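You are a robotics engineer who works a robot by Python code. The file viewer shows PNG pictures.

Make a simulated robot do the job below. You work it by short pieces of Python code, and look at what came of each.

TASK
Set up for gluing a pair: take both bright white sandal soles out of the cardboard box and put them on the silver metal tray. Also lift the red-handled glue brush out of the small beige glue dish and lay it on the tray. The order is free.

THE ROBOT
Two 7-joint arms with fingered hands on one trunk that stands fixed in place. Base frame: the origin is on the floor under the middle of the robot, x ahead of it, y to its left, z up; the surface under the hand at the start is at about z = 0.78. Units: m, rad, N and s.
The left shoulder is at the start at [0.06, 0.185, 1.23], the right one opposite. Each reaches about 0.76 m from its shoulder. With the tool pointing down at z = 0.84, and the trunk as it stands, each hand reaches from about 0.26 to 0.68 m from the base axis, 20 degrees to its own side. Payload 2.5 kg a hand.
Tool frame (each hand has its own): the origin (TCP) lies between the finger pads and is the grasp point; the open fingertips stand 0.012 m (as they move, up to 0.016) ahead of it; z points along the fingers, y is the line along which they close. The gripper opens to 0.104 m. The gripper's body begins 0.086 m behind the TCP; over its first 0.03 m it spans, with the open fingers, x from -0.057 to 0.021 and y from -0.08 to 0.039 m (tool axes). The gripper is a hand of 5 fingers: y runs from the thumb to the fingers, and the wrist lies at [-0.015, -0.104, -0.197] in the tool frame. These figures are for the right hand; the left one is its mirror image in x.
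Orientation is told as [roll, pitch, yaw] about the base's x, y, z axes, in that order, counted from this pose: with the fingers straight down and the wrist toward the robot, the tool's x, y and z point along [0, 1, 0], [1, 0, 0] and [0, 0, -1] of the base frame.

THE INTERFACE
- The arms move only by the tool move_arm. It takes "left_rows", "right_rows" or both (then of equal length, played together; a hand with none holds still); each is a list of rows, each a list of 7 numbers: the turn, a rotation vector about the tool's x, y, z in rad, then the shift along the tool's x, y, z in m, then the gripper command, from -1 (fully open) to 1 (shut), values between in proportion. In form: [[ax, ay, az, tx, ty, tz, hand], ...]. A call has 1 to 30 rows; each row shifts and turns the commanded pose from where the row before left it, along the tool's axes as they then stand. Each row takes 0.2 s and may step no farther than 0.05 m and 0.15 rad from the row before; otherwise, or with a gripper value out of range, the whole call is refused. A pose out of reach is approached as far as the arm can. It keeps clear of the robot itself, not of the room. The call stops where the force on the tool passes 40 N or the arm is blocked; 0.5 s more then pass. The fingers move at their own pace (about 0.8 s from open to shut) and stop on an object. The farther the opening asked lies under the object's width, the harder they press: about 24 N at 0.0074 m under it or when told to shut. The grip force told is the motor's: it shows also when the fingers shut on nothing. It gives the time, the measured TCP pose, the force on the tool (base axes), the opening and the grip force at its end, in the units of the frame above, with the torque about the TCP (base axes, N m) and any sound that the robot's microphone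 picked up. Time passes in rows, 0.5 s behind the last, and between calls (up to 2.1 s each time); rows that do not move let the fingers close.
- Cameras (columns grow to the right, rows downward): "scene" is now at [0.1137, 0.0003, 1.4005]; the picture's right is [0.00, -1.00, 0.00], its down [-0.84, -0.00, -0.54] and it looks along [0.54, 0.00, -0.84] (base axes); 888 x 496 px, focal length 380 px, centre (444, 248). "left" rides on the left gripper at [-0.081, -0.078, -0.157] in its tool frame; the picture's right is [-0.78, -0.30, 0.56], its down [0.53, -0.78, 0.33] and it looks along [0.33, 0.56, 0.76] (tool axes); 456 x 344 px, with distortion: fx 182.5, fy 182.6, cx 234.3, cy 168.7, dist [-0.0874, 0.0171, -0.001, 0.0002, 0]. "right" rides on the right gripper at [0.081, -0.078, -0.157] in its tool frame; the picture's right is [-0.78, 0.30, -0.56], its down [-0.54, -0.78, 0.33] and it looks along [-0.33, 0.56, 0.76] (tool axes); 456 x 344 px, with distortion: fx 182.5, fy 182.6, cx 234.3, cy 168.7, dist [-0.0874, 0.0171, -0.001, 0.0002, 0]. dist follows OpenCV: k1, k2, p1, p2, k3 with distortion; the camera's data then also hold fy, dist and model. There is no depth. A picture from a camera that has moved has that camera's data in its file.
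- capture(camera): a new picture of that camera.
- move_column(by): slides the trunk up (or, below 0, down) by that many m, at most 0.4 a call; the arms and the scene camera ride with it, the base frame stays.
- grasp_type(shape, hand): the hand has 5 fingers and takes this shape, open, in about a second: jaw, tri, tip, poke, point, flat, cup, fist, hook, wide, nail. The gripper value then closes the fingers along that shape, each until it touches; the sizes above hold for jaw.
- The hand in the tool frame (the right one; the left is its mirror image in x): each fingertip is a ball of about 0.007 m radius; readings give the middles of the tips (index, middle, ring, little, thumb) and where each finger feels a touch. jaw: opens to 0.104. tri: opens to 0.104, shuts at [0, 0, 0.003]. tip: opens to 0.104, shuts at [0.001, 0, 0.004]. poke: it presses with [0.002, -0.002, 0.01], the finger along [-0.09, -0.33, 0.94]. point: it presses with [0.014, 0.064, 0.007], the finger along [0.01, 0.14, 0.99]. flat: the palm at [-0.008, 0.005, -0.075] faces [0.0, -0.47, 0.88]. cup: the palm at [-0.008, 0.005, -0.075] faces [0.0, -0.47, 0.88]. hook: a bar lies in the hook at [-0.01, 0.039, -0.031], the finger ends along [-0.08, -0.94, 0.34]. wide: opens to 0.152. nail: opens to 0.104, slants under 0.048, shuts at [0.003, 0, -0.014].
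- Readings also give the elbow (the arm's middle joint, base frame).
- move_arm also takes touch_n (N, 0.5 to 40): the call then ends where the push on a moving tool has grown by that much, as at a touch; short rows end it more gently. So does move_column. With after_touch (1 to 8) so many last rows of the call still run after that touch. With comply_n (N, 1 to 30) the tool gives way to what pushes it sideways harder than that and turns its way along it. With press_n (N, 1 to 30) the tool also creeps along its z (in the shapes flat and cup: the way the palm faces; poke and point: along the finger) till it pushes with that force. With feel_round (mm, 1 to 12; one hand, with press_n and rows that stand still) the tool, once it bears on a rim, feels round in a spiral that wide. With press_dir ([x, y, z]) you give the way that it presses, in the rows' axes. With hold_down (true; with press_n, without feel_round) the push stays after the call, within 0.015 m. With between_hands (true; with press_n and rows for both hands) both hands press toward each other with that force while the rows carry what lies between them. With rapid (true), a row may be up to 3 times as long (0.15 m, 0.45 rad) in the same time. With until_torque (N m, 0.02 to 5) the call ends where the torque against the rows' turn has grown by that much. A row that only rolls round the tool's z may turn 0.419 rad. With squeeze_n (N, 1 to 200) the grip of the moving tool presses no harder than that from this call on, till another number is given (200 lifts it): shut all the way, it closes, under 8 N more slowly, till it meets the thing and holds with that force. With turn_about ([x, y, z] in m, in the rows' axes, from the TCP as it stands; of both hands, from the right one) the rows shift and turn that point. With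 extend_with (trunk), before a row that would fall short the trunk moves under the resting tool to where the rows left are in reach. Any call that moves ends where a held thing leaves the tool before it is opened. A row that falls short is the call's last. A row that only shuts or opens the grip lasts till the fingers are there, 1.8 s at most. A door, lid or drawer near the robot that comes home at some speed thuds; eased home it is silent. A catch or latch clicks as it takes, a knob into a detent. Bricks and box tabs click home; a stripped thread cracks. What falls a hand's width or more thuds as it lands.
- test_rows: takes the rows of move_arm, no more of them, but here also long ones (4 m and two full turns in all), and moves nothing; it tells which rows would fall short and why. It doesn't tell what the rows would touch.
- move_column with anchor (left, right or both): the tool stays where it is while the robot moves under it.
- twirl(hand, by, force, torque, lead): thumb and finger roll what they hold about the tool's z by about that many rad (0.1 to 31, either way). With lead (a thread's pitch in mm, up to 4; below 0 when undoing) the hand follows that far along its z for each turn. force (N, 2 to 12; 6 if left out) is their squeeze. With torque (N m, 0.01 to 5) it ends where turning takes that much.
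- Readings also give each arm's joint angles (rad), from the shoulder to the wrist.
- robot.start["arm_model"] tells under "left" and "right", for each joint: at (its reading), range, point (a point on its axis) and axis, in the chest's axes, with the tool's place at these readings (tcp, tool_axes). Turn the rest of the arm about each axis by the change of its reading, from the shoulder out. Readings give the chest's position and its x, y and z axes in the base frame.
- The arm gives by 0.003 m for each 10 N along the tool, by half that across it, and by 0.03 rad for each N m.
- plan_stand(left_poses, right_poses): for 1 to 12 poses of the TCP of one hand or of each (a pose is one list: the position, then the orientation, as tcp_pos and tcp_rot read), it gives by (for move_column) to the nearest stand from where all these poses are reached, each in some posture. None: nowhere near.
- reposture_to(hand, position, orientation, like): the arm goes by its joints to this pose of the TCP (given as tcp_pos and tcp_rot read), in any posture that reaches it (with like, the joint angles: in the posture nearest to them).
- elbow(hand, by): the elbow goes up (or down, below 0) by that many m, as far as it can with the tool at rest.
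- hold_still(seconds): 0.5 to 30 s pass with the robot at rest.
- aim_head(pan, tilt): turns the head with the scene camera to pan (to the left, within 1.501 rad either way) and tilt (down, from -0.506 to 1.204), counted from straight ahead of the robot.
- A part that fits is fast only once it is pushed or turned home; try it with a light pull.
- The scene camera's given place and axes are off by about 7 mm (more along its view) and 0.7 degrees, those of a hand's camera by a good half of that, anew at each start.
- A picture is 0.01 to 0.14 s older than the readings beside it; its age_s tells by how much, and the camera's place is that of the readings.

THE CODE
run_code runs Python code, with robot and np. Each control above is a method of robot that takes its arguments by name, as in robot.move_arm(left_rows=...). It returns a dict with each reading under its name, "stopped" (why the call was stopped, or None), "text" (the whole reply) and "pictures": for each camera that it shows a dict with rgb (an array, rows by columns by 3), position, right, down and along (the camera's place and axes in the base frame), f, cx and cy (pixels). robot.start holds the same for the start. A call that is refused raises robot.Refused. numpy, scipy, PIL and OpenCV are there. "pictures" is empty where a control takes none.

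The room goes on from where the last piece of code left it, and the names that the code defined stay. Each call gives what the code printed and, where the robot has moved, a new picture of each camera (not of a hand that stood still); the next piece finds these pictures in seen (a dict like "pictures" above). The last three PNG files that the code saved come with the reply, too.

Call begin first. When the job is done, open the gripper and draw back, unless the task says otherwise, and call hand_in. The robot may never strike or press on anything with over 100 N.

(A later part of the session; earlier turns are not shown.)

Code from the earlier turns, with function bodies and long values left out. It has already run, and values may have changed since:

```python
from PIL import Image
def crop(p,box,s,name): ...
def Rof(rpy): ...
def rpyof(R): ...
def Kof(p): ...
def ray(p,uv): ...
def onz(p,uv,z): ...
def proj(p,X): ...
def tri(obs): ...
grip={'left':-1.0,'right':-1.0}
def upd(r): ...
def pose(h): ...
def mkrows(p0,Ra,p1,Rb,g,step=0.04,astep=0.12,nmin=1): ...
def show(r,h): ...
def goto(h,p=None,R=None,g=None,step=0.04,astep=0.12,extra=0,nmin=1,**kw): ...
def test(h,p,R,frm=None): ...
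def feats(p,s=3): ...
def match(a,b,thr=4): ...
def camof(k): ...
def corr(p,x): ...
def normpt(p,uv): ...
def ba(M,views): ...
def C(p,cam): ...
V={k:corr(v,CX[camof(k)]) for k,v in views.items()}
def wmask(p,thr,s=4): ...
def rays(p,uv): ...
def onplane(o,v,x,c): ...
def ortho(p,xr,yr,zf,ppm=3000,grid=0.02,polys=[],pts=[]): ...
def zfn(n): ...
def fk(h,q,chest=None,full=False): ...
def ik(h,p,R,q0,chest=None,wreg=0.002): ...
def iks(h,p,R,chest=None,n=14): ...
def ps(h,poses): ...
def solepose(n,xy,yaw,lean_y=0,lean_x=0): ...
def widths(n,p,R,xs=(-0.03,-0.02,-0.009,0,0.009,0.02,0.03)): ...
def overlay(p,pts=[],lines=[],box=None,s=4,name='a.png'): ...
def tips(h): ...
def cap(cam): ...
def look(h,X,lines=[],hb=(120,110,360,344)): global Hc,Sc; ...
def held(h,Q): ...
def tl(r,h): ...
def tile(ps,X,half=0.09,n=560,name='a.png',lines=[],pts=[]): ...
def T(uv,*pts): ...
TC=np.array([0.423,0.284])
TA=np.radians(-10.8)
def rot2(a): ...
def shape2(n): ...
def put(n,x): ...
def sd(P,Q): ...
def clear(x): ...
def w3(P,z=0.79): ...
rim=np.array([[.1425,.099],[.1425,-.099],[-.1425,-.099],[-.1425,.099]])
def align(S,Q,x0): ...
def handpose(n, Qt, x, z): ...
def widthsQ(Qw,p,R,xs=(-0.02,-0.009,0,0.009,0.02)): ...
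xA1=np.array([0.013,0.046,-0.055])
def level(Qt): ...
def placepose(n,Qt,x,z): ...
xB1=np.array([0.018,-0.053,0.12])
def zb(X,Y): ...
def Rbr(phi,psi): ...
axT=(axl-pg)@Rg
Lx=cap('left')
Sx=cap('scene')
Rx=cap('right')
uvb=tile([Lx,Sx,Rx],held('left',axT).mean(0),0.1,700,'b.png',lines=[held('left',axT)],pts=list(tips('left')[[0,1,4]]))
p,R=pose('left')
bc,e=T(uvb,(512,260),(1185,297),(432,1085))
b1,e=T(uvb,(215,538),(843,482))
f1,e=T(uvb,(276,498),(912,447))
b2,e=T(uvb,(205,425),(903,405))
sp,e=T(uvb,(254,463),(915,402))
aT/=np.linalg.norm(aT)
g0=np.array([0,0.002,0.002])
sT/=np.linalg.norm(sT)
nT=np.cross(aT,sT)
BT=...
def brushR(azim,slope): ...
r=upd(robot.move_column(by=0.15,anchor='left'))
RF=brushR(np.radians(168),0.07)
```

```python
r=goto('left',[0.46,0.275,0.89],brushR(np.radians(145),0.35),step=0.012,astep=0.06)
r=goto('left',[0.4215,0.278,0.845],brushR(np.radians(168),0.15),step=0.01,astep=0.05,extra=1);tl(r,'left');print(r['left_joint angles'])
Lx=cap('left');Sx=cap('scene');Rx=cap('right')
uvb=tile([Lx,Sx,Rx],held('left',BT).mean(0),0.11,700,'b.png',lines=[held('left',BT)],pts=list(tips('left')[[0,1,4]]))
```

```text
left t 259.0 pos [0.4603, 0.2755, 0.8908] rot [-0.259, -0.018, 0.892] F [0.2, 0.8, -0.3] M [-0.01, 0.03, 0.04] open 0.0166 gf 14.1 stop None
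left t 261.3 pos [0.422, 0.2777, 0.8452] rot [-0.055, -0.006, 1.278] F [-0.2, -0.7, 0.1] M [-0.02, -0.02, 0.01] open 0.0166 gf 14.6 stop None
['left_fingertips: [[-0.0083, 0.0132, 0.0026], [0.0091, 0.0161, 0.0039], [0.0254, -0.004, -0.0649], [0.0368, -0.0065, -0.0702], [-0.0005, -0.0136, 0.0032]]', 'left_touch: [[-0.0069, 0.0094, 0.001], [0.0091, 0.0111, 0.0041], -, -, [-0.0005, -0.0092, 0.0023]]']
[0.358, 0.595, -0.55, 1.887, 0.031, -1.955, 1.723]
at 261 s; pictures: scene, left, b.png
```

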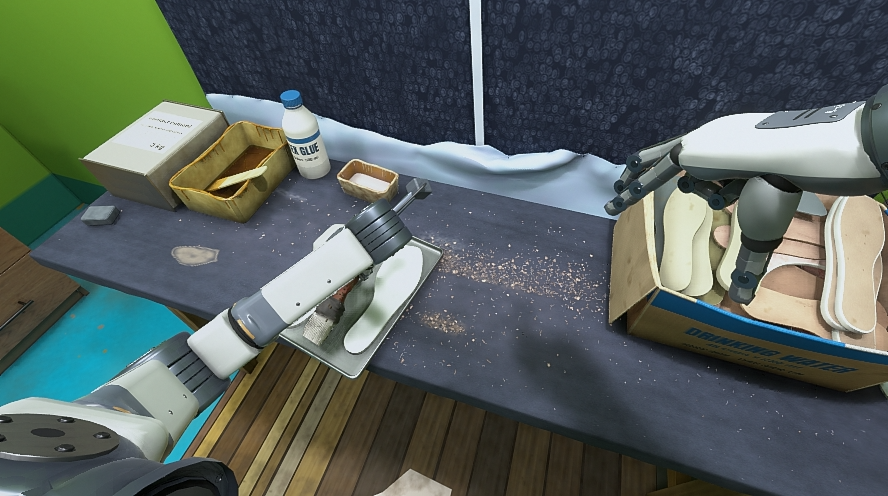

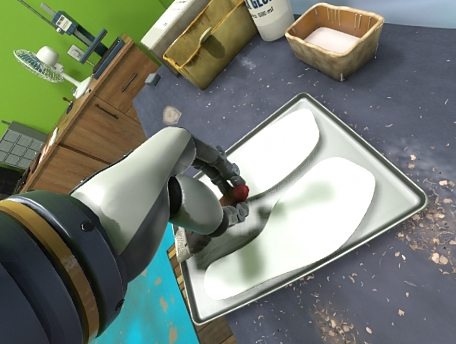

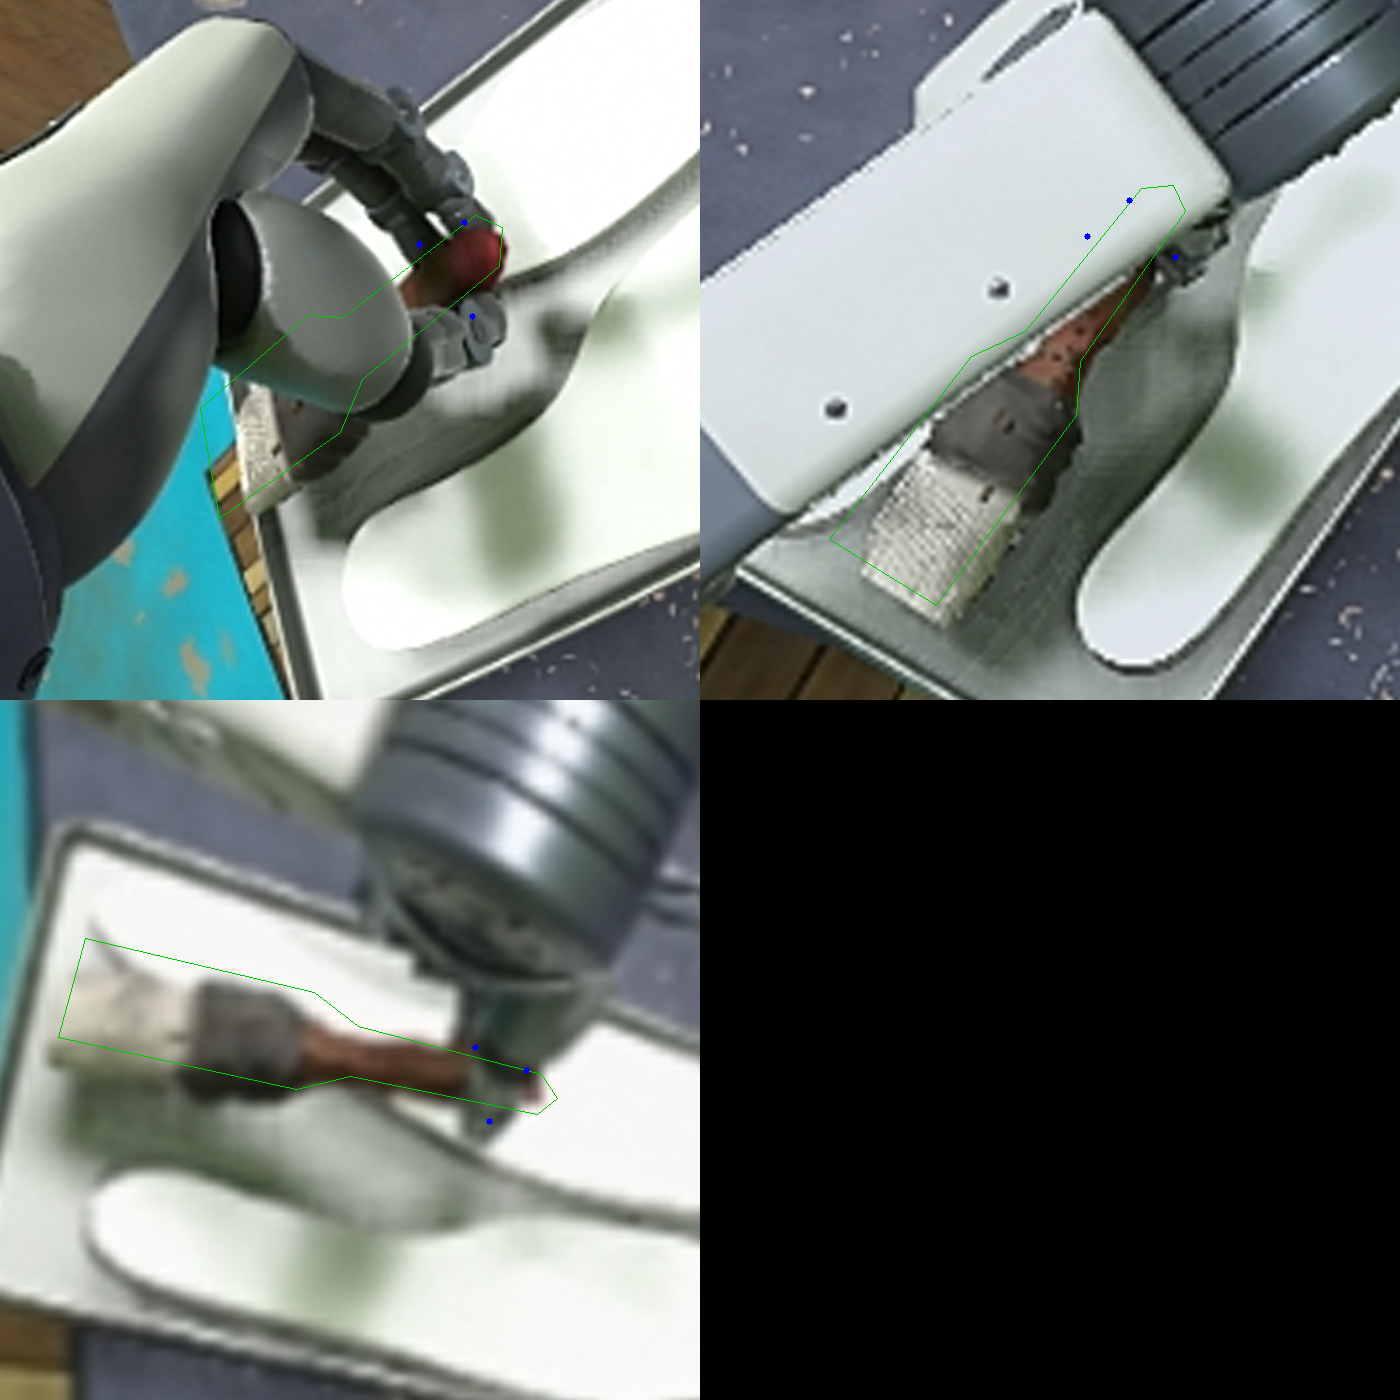

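```python
p,R=pose('left')
c1,e=T(uvb,(247,512),(945,625),(52,1062));print(c1,e,(c1-p)@R)
c2,e=T(uvb,(862,572),(75,965));print(c2,e,(c2-p)@R)
aT=((c1+c2)/2-p)@R-g0;Lb_=np.linalg.norm(aT);aT/=Lb_;print(aT,Lb_)
sT=np.cross([0,0,1],aT);sT/=np.linalg.norm(sT);nT=np.cross(aT,sT)
BT=np.array([g0+aT*a+sT*b for a,b in [(-.019,0),(-.014,.009),(.045,.011),(.06,.022),(Lb_,.019),(Lb_,-.019),(.06,-.022),(.045,-.011),(-.014,-.009)]])
RF=brushR(np.radians(167.5),0.07)
tipw=np.array([0.2965,0.3035,0.7925])
pF=tipw-RF@(g0+aT*Lb_);print(pF,rpyof(RF))
Bw=BT@RF.T+pF
print('clear A',sd(Bw[:,:2],w3(put('A',xA1))[:,:2]),'B',sd(Bw[:,:2],w3(put('B',xB1))[:,:2]),(Bw[4:6,:2]-TC)@rot2(TA))
r=goto('left',pF+[0,0,0.018],RF,step=0.006,astep=0.03,touch_n=2);tl(r,'left')
Lx=cap('left');Sx=cap('scene');Rx=cap('right')
uvb=tile([Lx,Sx,Rx],held('left',BT).mean(0),0.11,700,'b.png',lines=[held('left',BT)],pts=list(tips('left')[[0,1,4]]))
```

```text
[0.2942 0.288  0.8099] 0.5 [ 0.1271 -0.0273  0.0281]
[0.2987 0.3132 0.825 ] 1.1 [ 0.1292 -0.0018  0.0131]
[ 0.9817 -0.1265  0.1425] 0.1305628873460078
[0.4231 0.2734 0.8036] [0.0724 0.0093 1.2249]
clear A [0.0112 0.0027 0.0166 0.0108 0.0315 0.0669 0.0526 0.0376 0.0206] B [0.0084 0.0186 0.0442 0.0544 0.0613 0.0314 0.0107 0.0222 0.0029] [[-0.1273  0.0144]
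 [-0.1285 -0.0235]]
left t 262.7 pos [0.423, 0.2736, 0.8206] rot [0.066, 0.007, 1.227] F [0.1, 0.1, -0.6] M [-0.01, -0.06, 0.04] open 0.0166 gf 14.2 stop None
['left_fingertips: [[-0.0083, 0.0132, 0.0026], [0.0091, 0.0161, 0.0039], [0.0254, -0.004, -0.0649], [0.0368, -0.0065, -0.0702], [-0.0005, -0.0136, 0.0032]]', 'left_touch: [[-0.0075, 0.0093, 0.0007], [0.0092, 0.0111, 0.0034], -, -, [0.0004, -0.0091, 0.0025]]']
at 263 s; pictures: scene, left, b.png
```

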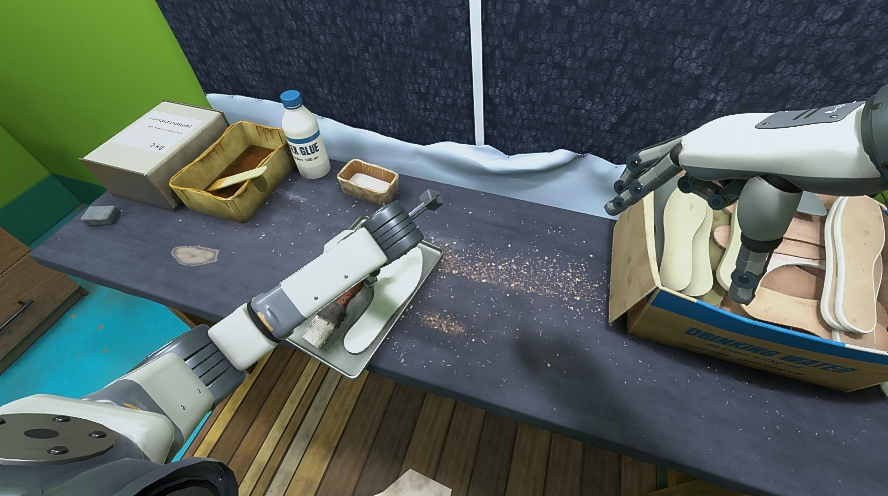

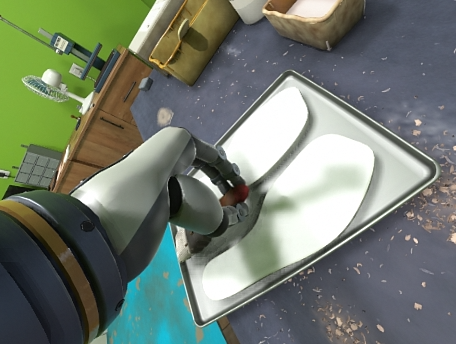

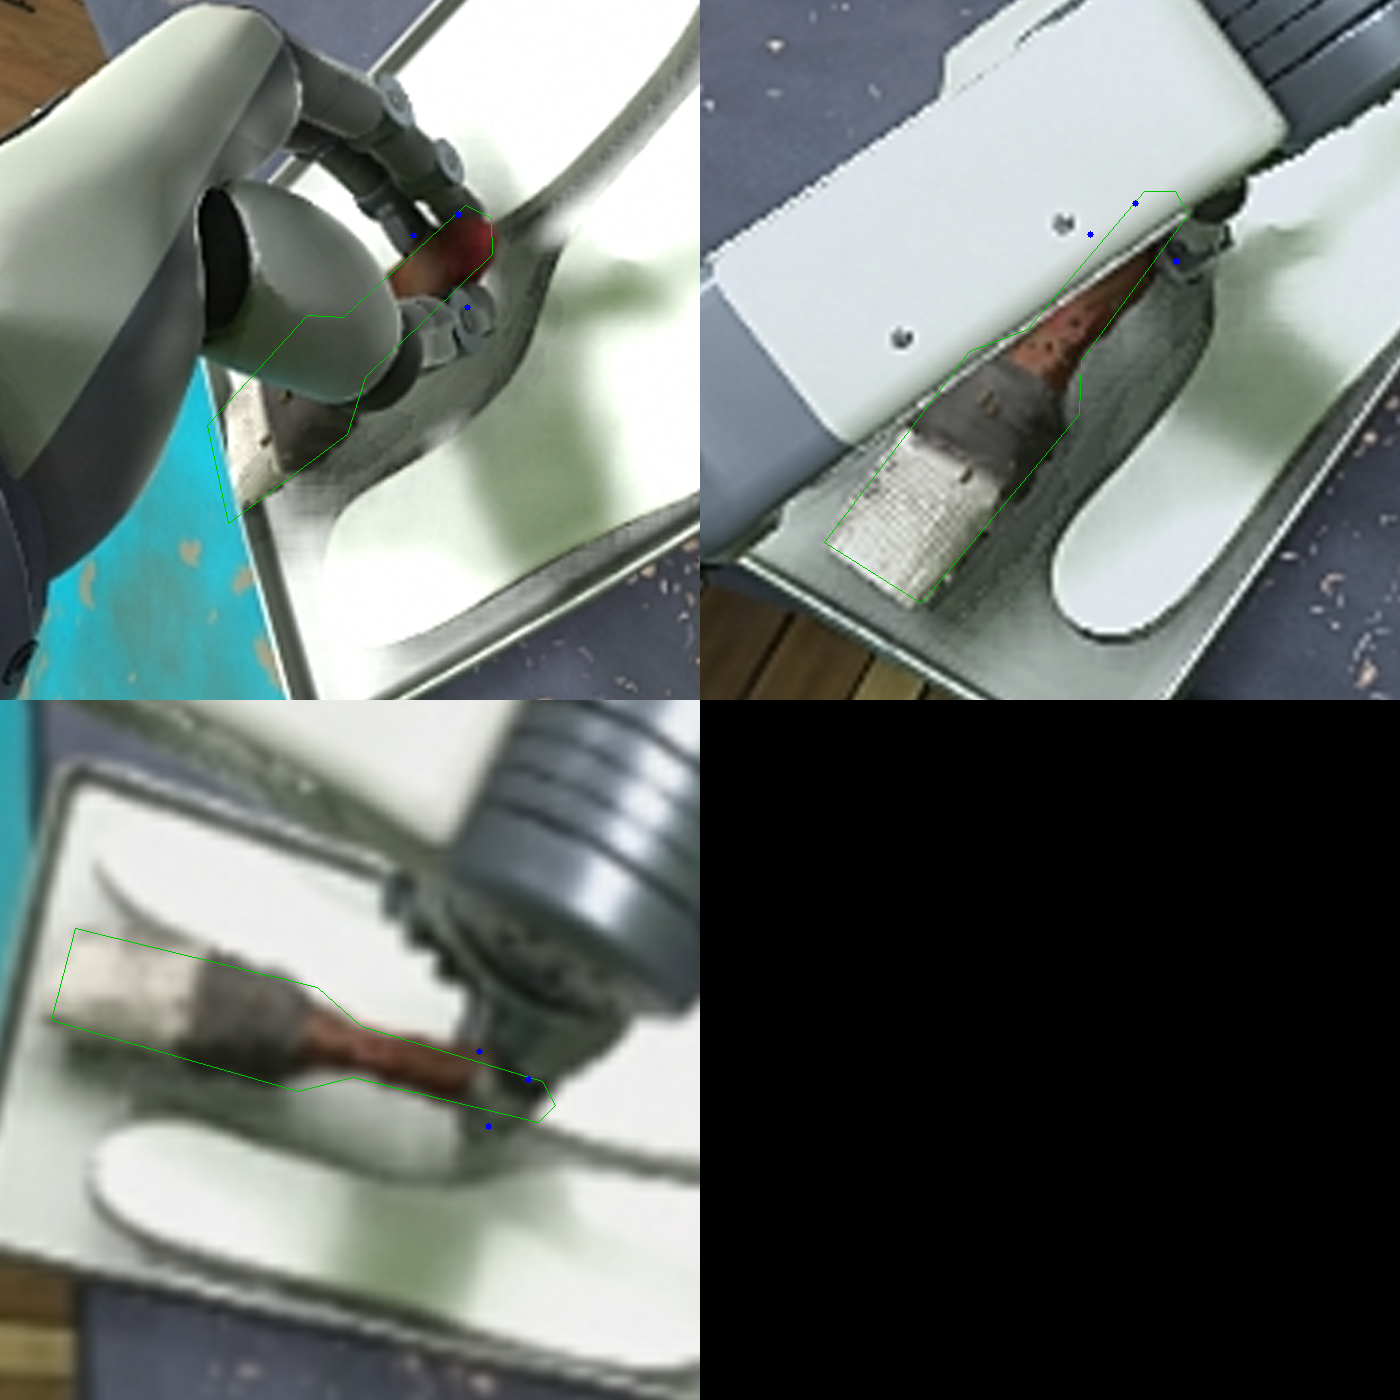

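```python
r=goto('left',pF+[0,0,-0.006],RF,step=0.0012,touch_n=1.8);tl(r,'left')
print(tips('left')[[0,1,4]])
Lx=cap('left');Sx=cap('scene');Rx=cap('right')
uvb=tile([Lx,Sx,Rx],held('left',BT).mean(0),0.11,700,'b.png',lines=[held('left',BT)],pts=list(tips('left')[[0,1,4]]))
```

```text
left t 266.7 pos [0.4228, 0.274, 0.8055] rot [0.073, 0.013, 1.225] F [0.7, 0.6, 0.3] M [0.02, -0.01, -0.03] open 0.0166 gf 14.4 stop stopped in row 17 (left hand): the force on the tool changed by as much as was asked; the commanded pose now lies on the row's line, as far along as the tool got
['left_fingertips: [[-0.0078, 0.0141, 0.0041], [0.0099, 0.0158, 0.0031], [0.0254, -0.004, -0.0649], [0.0368, -0.0065, -0.0702], [-0.0011, -0.0131, 0.0013]]', 'left_touch: [[-0.0075, 0.0105, 0.0017], [0.009, 0.0102, 0.0024], -, -, [0.0001, -0.008, 0.0022]]']
[[0.4346 0.2847 0.8007]
 [0.4186 0.2923 0.8029]
 [0.4193 0.2613 0.8043]]
at 267 s; pictures: scene, left, b.png
```

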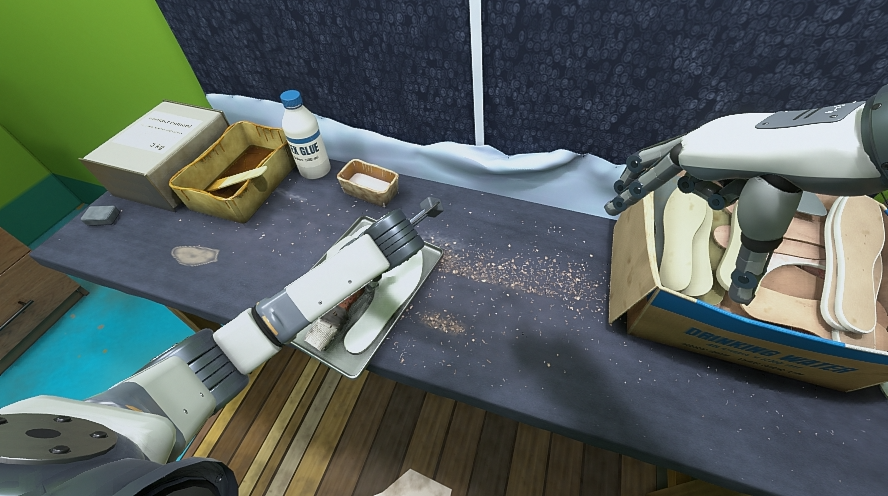

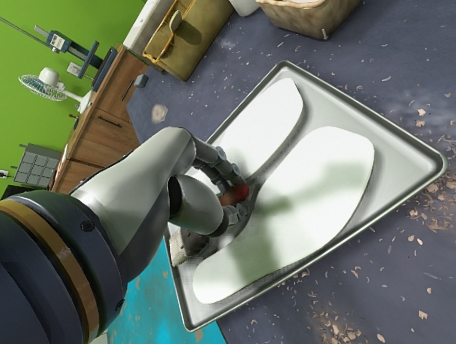

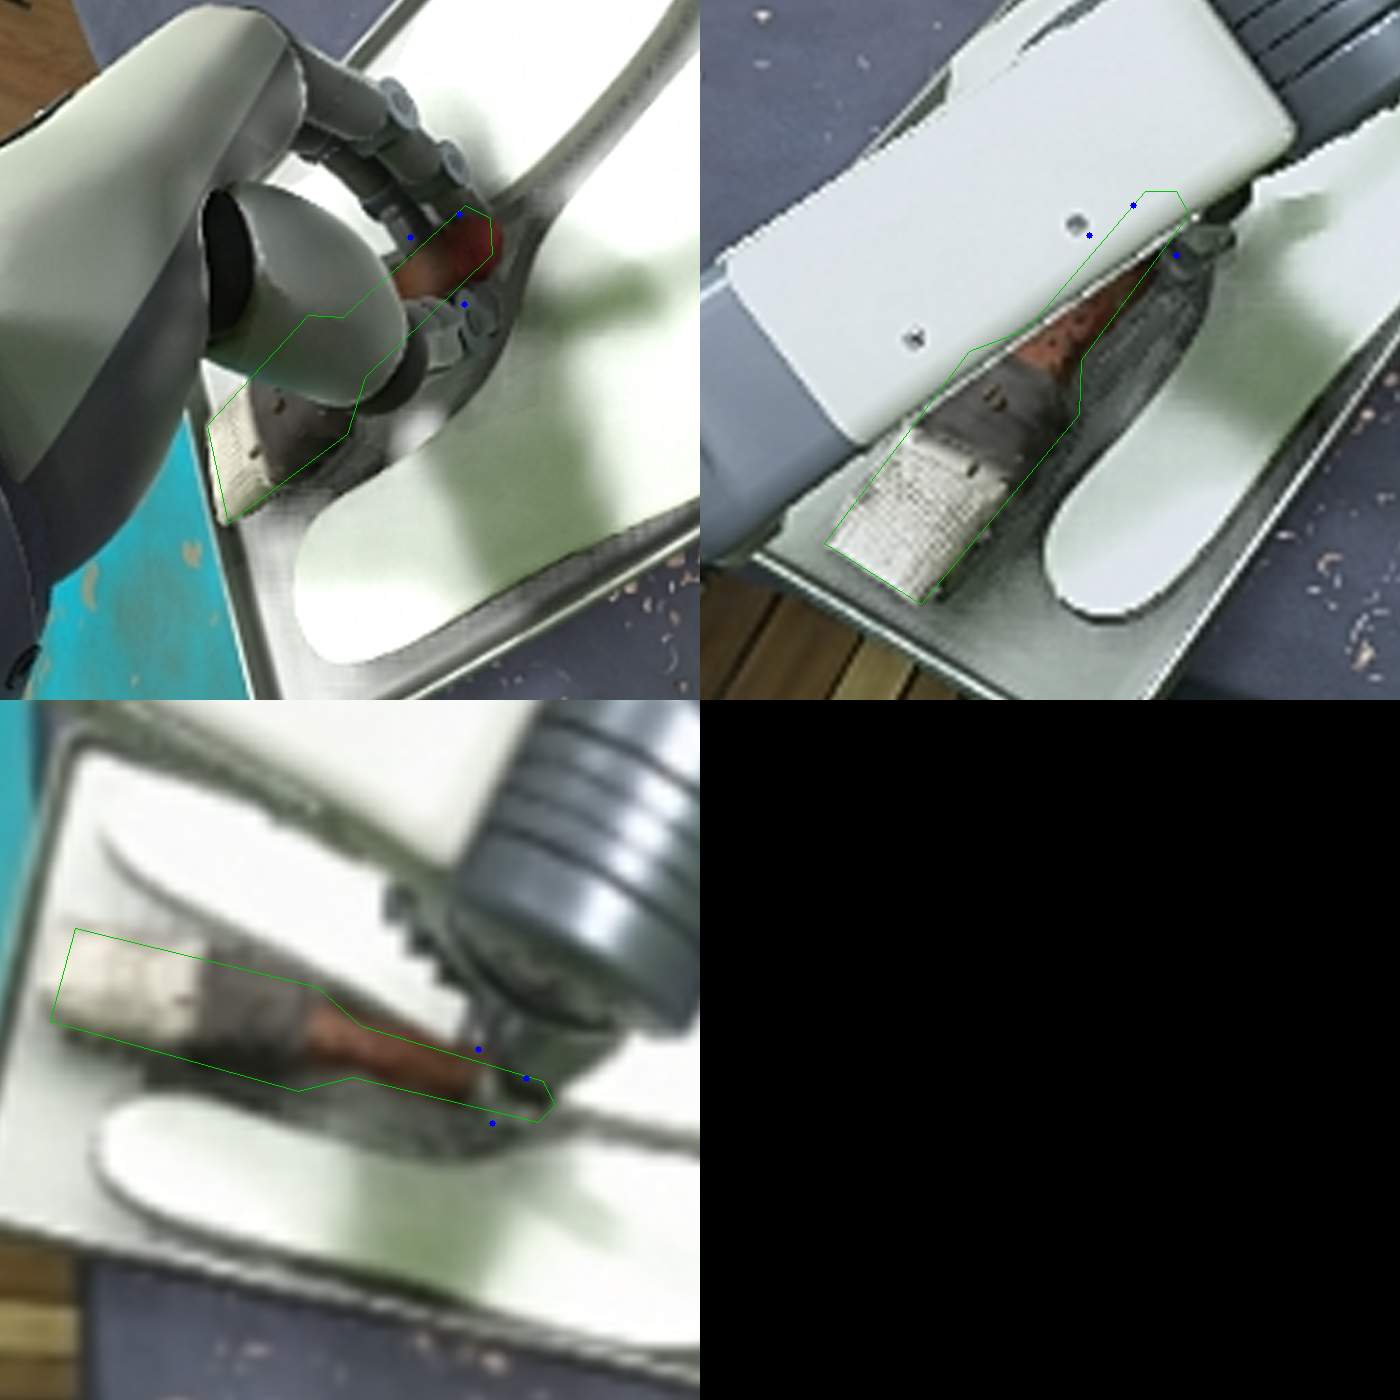

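```python
r=upd(robot.move_arm(left_rows=[[0,0,0,0,0,0,g] for g in (0.72,0.66,0.6,0.54,0.48,0.42,0.42)]));grip['left']=0.42;show(r,'left');tl(r,'left')
p,R=pose('left')
r=goto('left',p+[0,0,0.04],step=0.007);tl(r,'left')
r=goto('left',[0.45,0.33,0.93],[0,0,0.6],step=0.03,astep=0.1)
r=goto('left',[0.42,0.45,1.0],[0,0,0.1],g=-1.0,step=0.03,astep=0.1)
Lx=cap('left');Sx=cap('scene');Rx=cap('right')
Image.fromarray(np.hstack([ortho(p,(0.24,0.62),(0.12,0.44),0.794,ppm=2400,polys=[w3(rim)]) for p in (Sx,Lx)])).save('a.png')
uvb=tile([Lx,Sx,Rx],[0.38,0.29,0.79],0.13,700,'b.png')
```

```text
left t 269.0 pos [0.4214, 0.2741, 0.8063] rot [0.073, 0.011, 1.225] F [0.6, 3.1, 2.0] M [0.01, 0.03, -0.04] open 0.0339 gf 0.1 stop None
['left_fingertips: [[-0.0083, 0.0252, 0.0035], [0.0096, 0.0224, 0.0035], [0.0246, -0.0064, -0.057], [0.0355, -0.0083, -0.062], [0.0001, -0.023, 0.0021]]', 'left_touch: [-, -, -, -, [-0.0036, -0.0263, 0.0111]]']
left t 270.6 pos [0.423, 0.2731, 0.8434] rot [0.073, 0.011, 1.225] F [-0.6, -0.6, 0.3] M [0.02, 0.0, 0.04] open 0.0307 gf 0.0 stop None
['left_fingertips: [[-0.0095, 0.0218, 0.0041], [0.0096, 0.0224, 0.0035], [0.0245, -0.0074, -0.0543], [0.0355, -0.0083, -0.062], [0.0001, -0.0247, 0.003]]']
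left t 272.4 pos [0.4509, 0.33, 0.9312] rot [0.004, 0.003, 0.597] F [-0.2, 0.6, -0.6] M [0.01, 0.01, -0.01] open 0.0307 gf 0.1 stop None
left t 273.8 pos [0.4175, 0.4499, 0.9995] rot [-0.004, -0.005, 0.101] F [-0.3, 0.2, 0.1] M [0.01, -0.06, 0.01] open 0.0981 gf 0.0 stop None
at 274 s; pictures: scene, left, a.png, b.png
```

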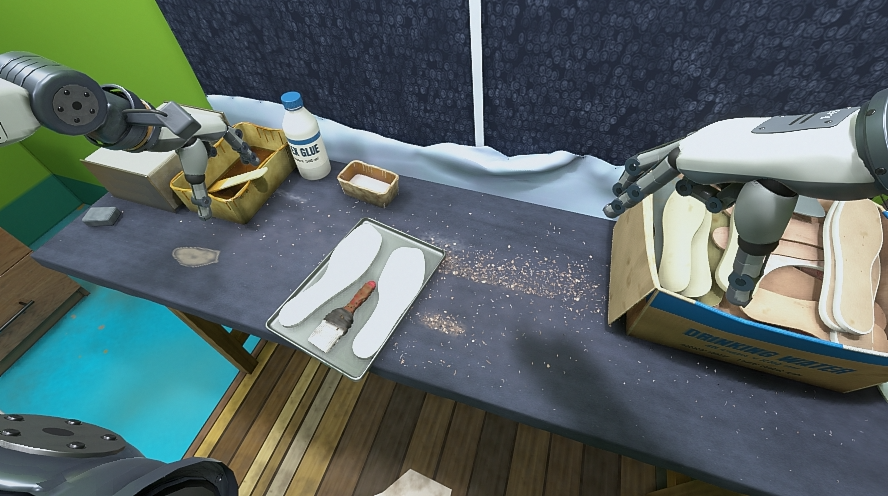

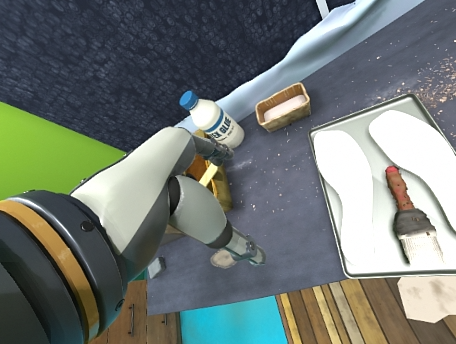

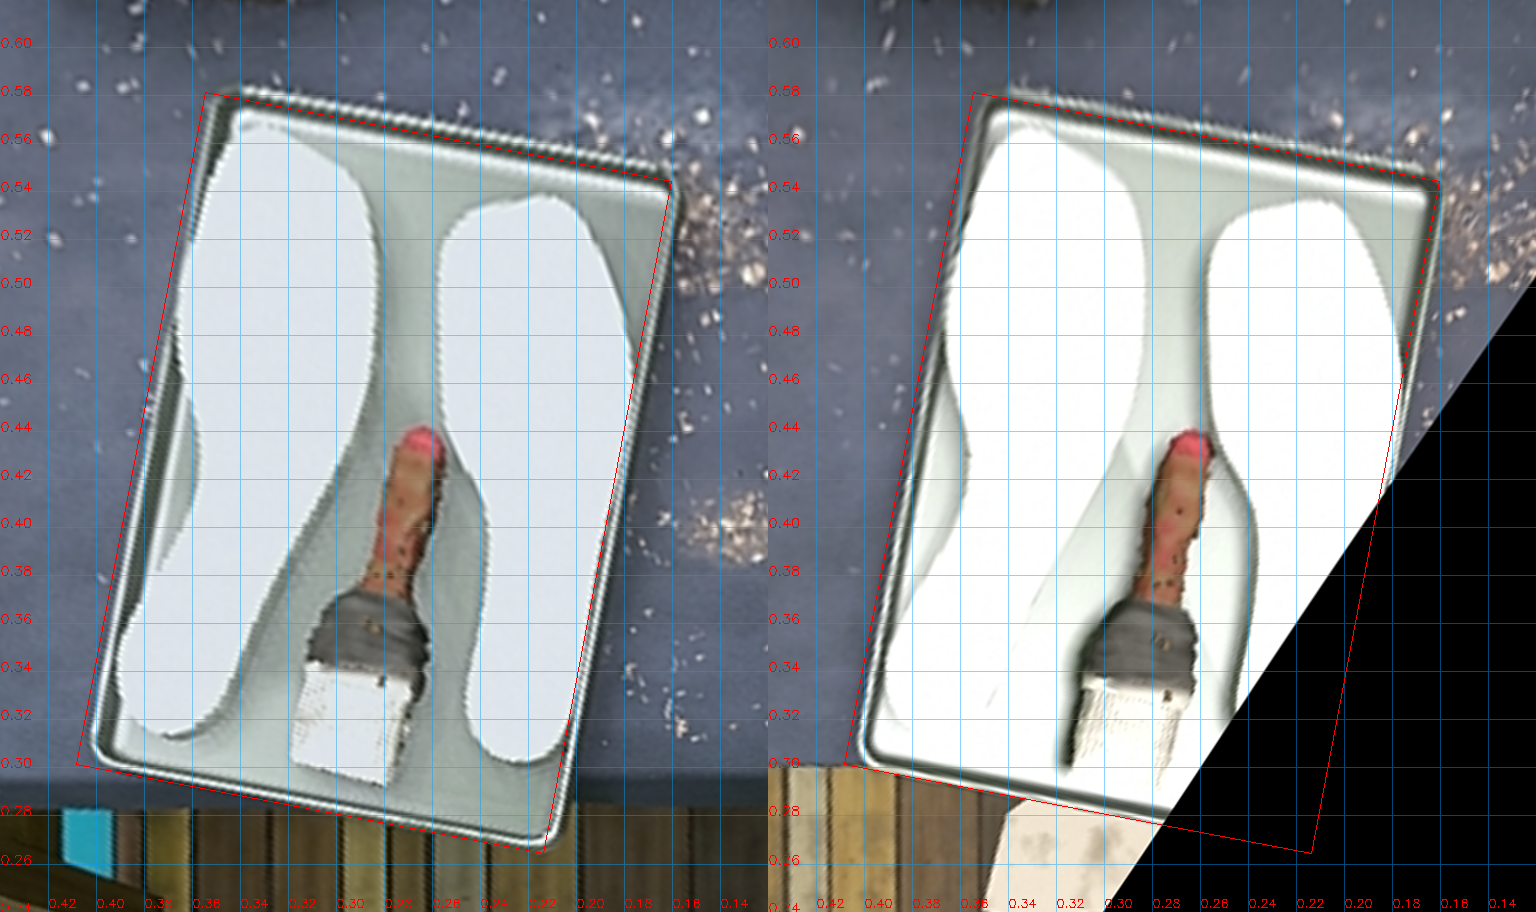

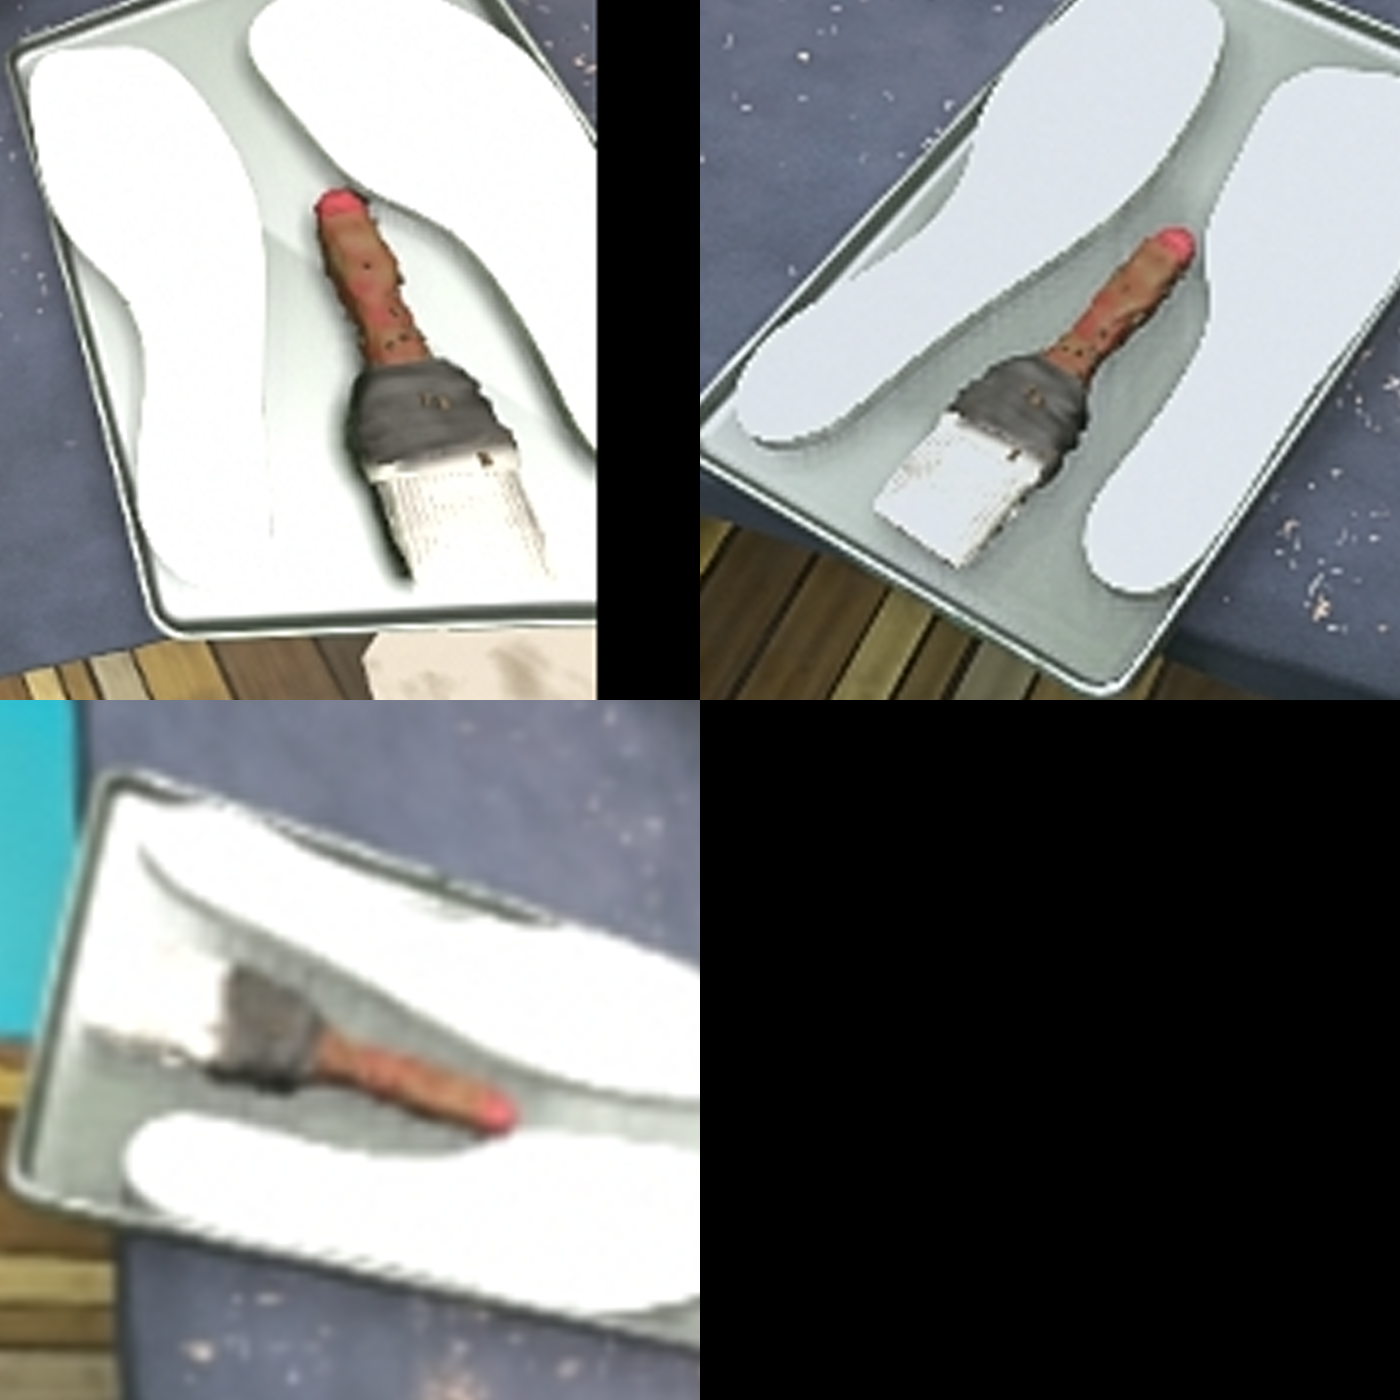

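```python
r=goto('left',[0.44,0.42,0.93],[0,0,-0.5],step=0.03,astep=0.1)
Lf=cap('left')
r=goto('left',[0.42,0.36,1.08],[0,0,0.0],step=0.03,astep=0.1)
r=goto('right',[0.40,0.05,1.02],[0,0,1.0],step=0.03)
Rf=cap('right')
r=goto('right',[0.38,-0.12,1.14],[0,0,0.6],step=0.03)
r=upd(robot.move_column(by=0.035))
r=upd(robot.aim_head(pan=0.003,tilt=1.005))
r=upd(robot.hold_still(seconds=3))
Sf=cap('scene')
uvb=tile([Lf,Rf,Sf,Sx],[0.425,0.28,0.79],0.18,700,'a.png')
tile([V['S2'],Sf],[0.62,-0.33,0.93],0.24,700,'b.png')
```

```text
left t 275.8 pos [0.4409, 0.4183, 0.9299] rot [0.003, 0.004, -0.507] F [-0.5, -0.1, -0.3] M [0.0, -0.03, -0.01] open 0.0981 gf 0.0 stop None
left t 277.6 pos [0.4211, 0.3616, 1.0819] rot [-0.003, -0.002, 0.012] F [-0.2, 0.0, -0.2] M [-0.01, 0.01, 0.01] open 0.0981 gf 0.1 stop None
right t 279.5 pos [0.4002, 0.0506, 1.0173] rot [-0.001, 0.0, 1.0] F [0.7, 0.0, 1.0] M [0.0, -0.01, -0.02] open 0.1031 gf 0.1 stop None
right t 281.4 pos [0.3786, -0.1208, 1.1409] rot [0.004, -0.005, 0.605] F [0.1, -0.2, 0.2] M [0.01, -0.02, 0.01] open 0.1031 gf 0.0 stop None
at 287 s; pictures: scene, right, left, a.png, b.png
```

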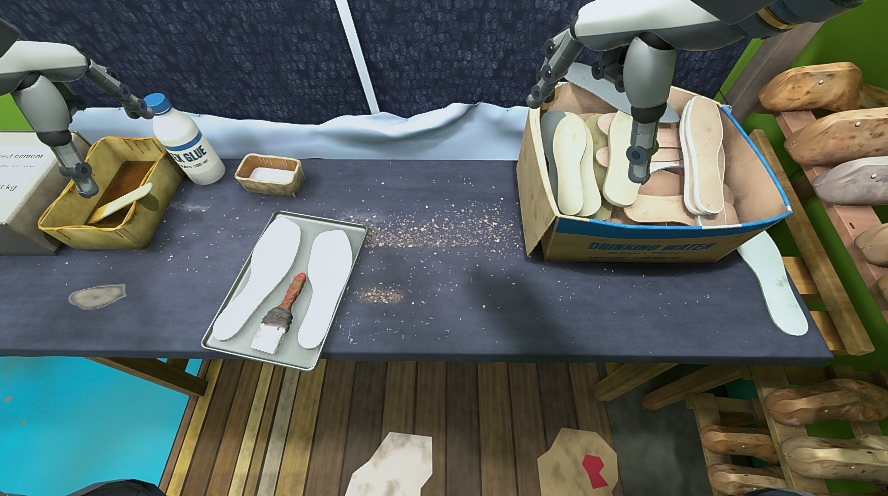

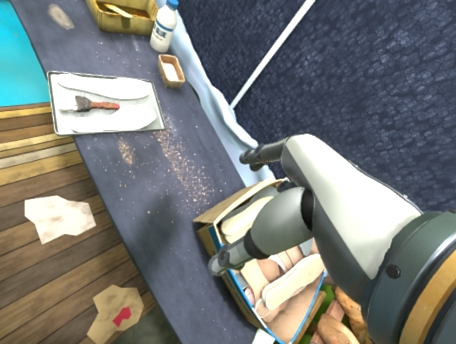

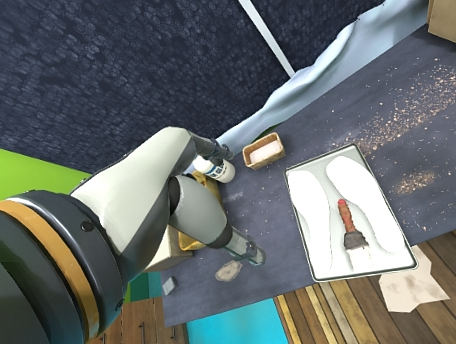

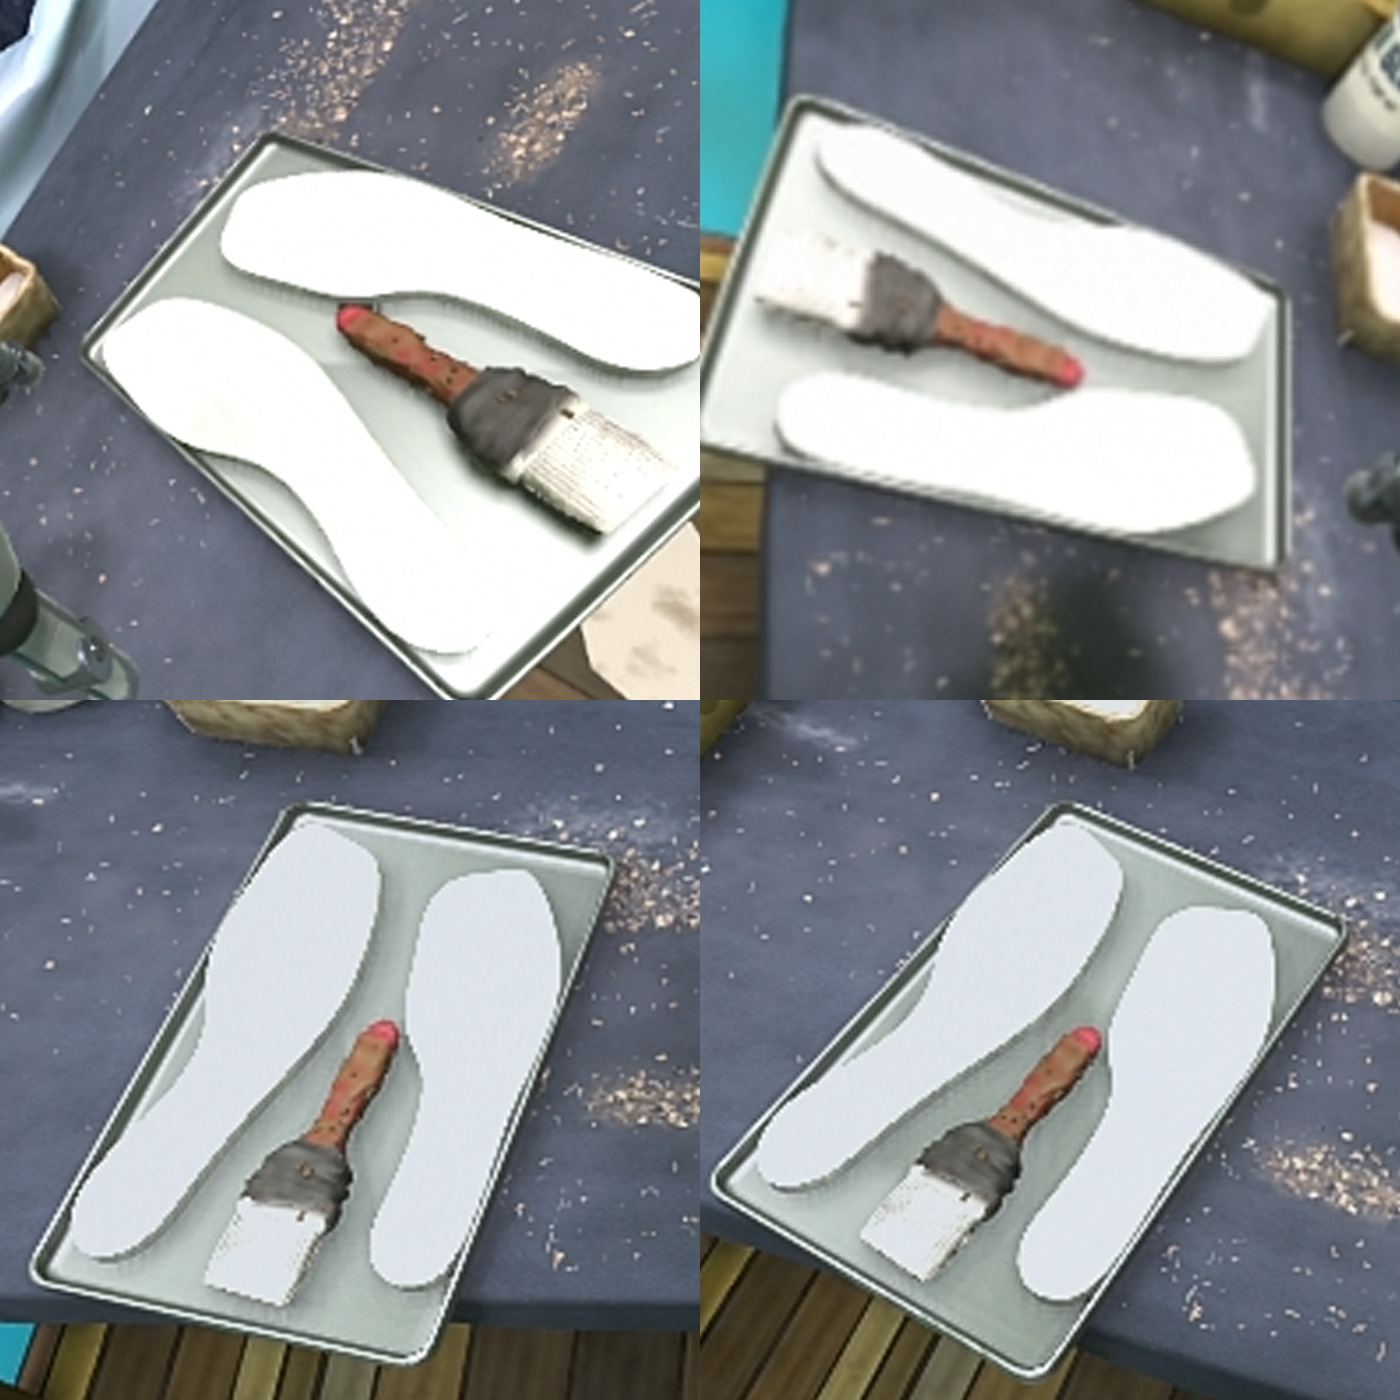

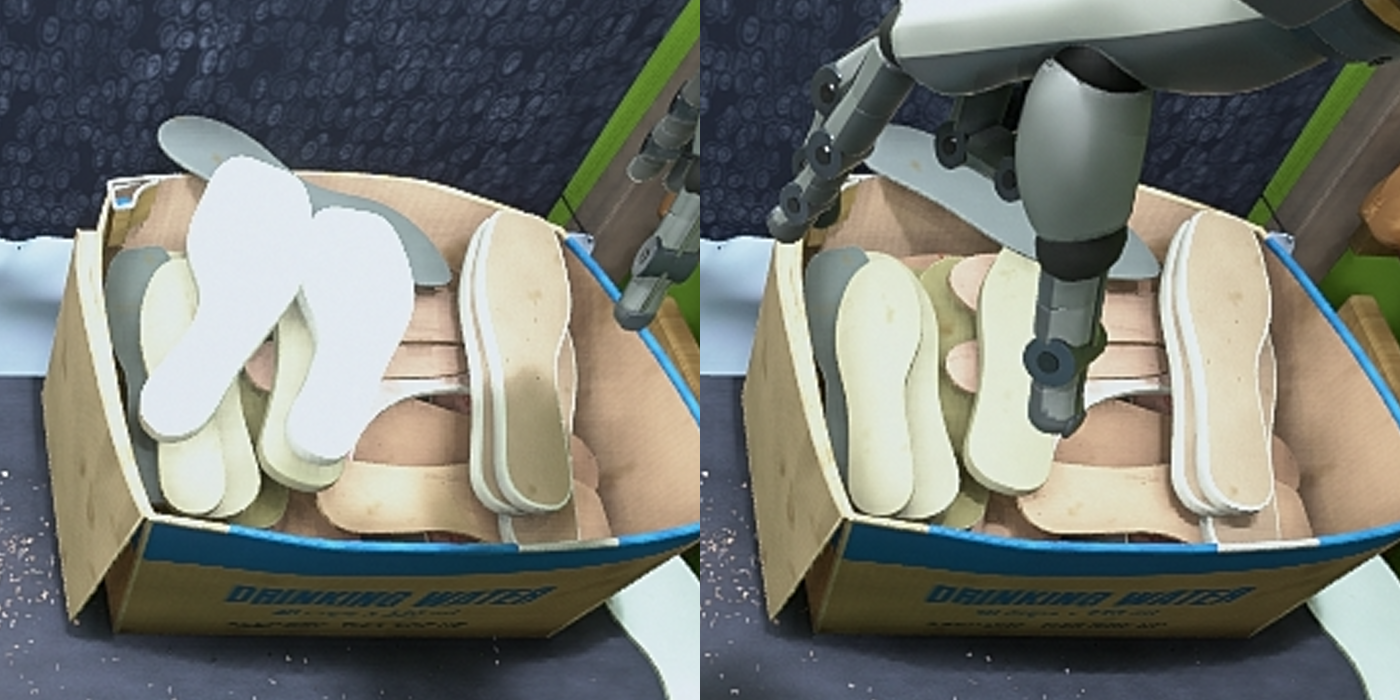

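Request:
hand_in()

```text
Handed in.
```

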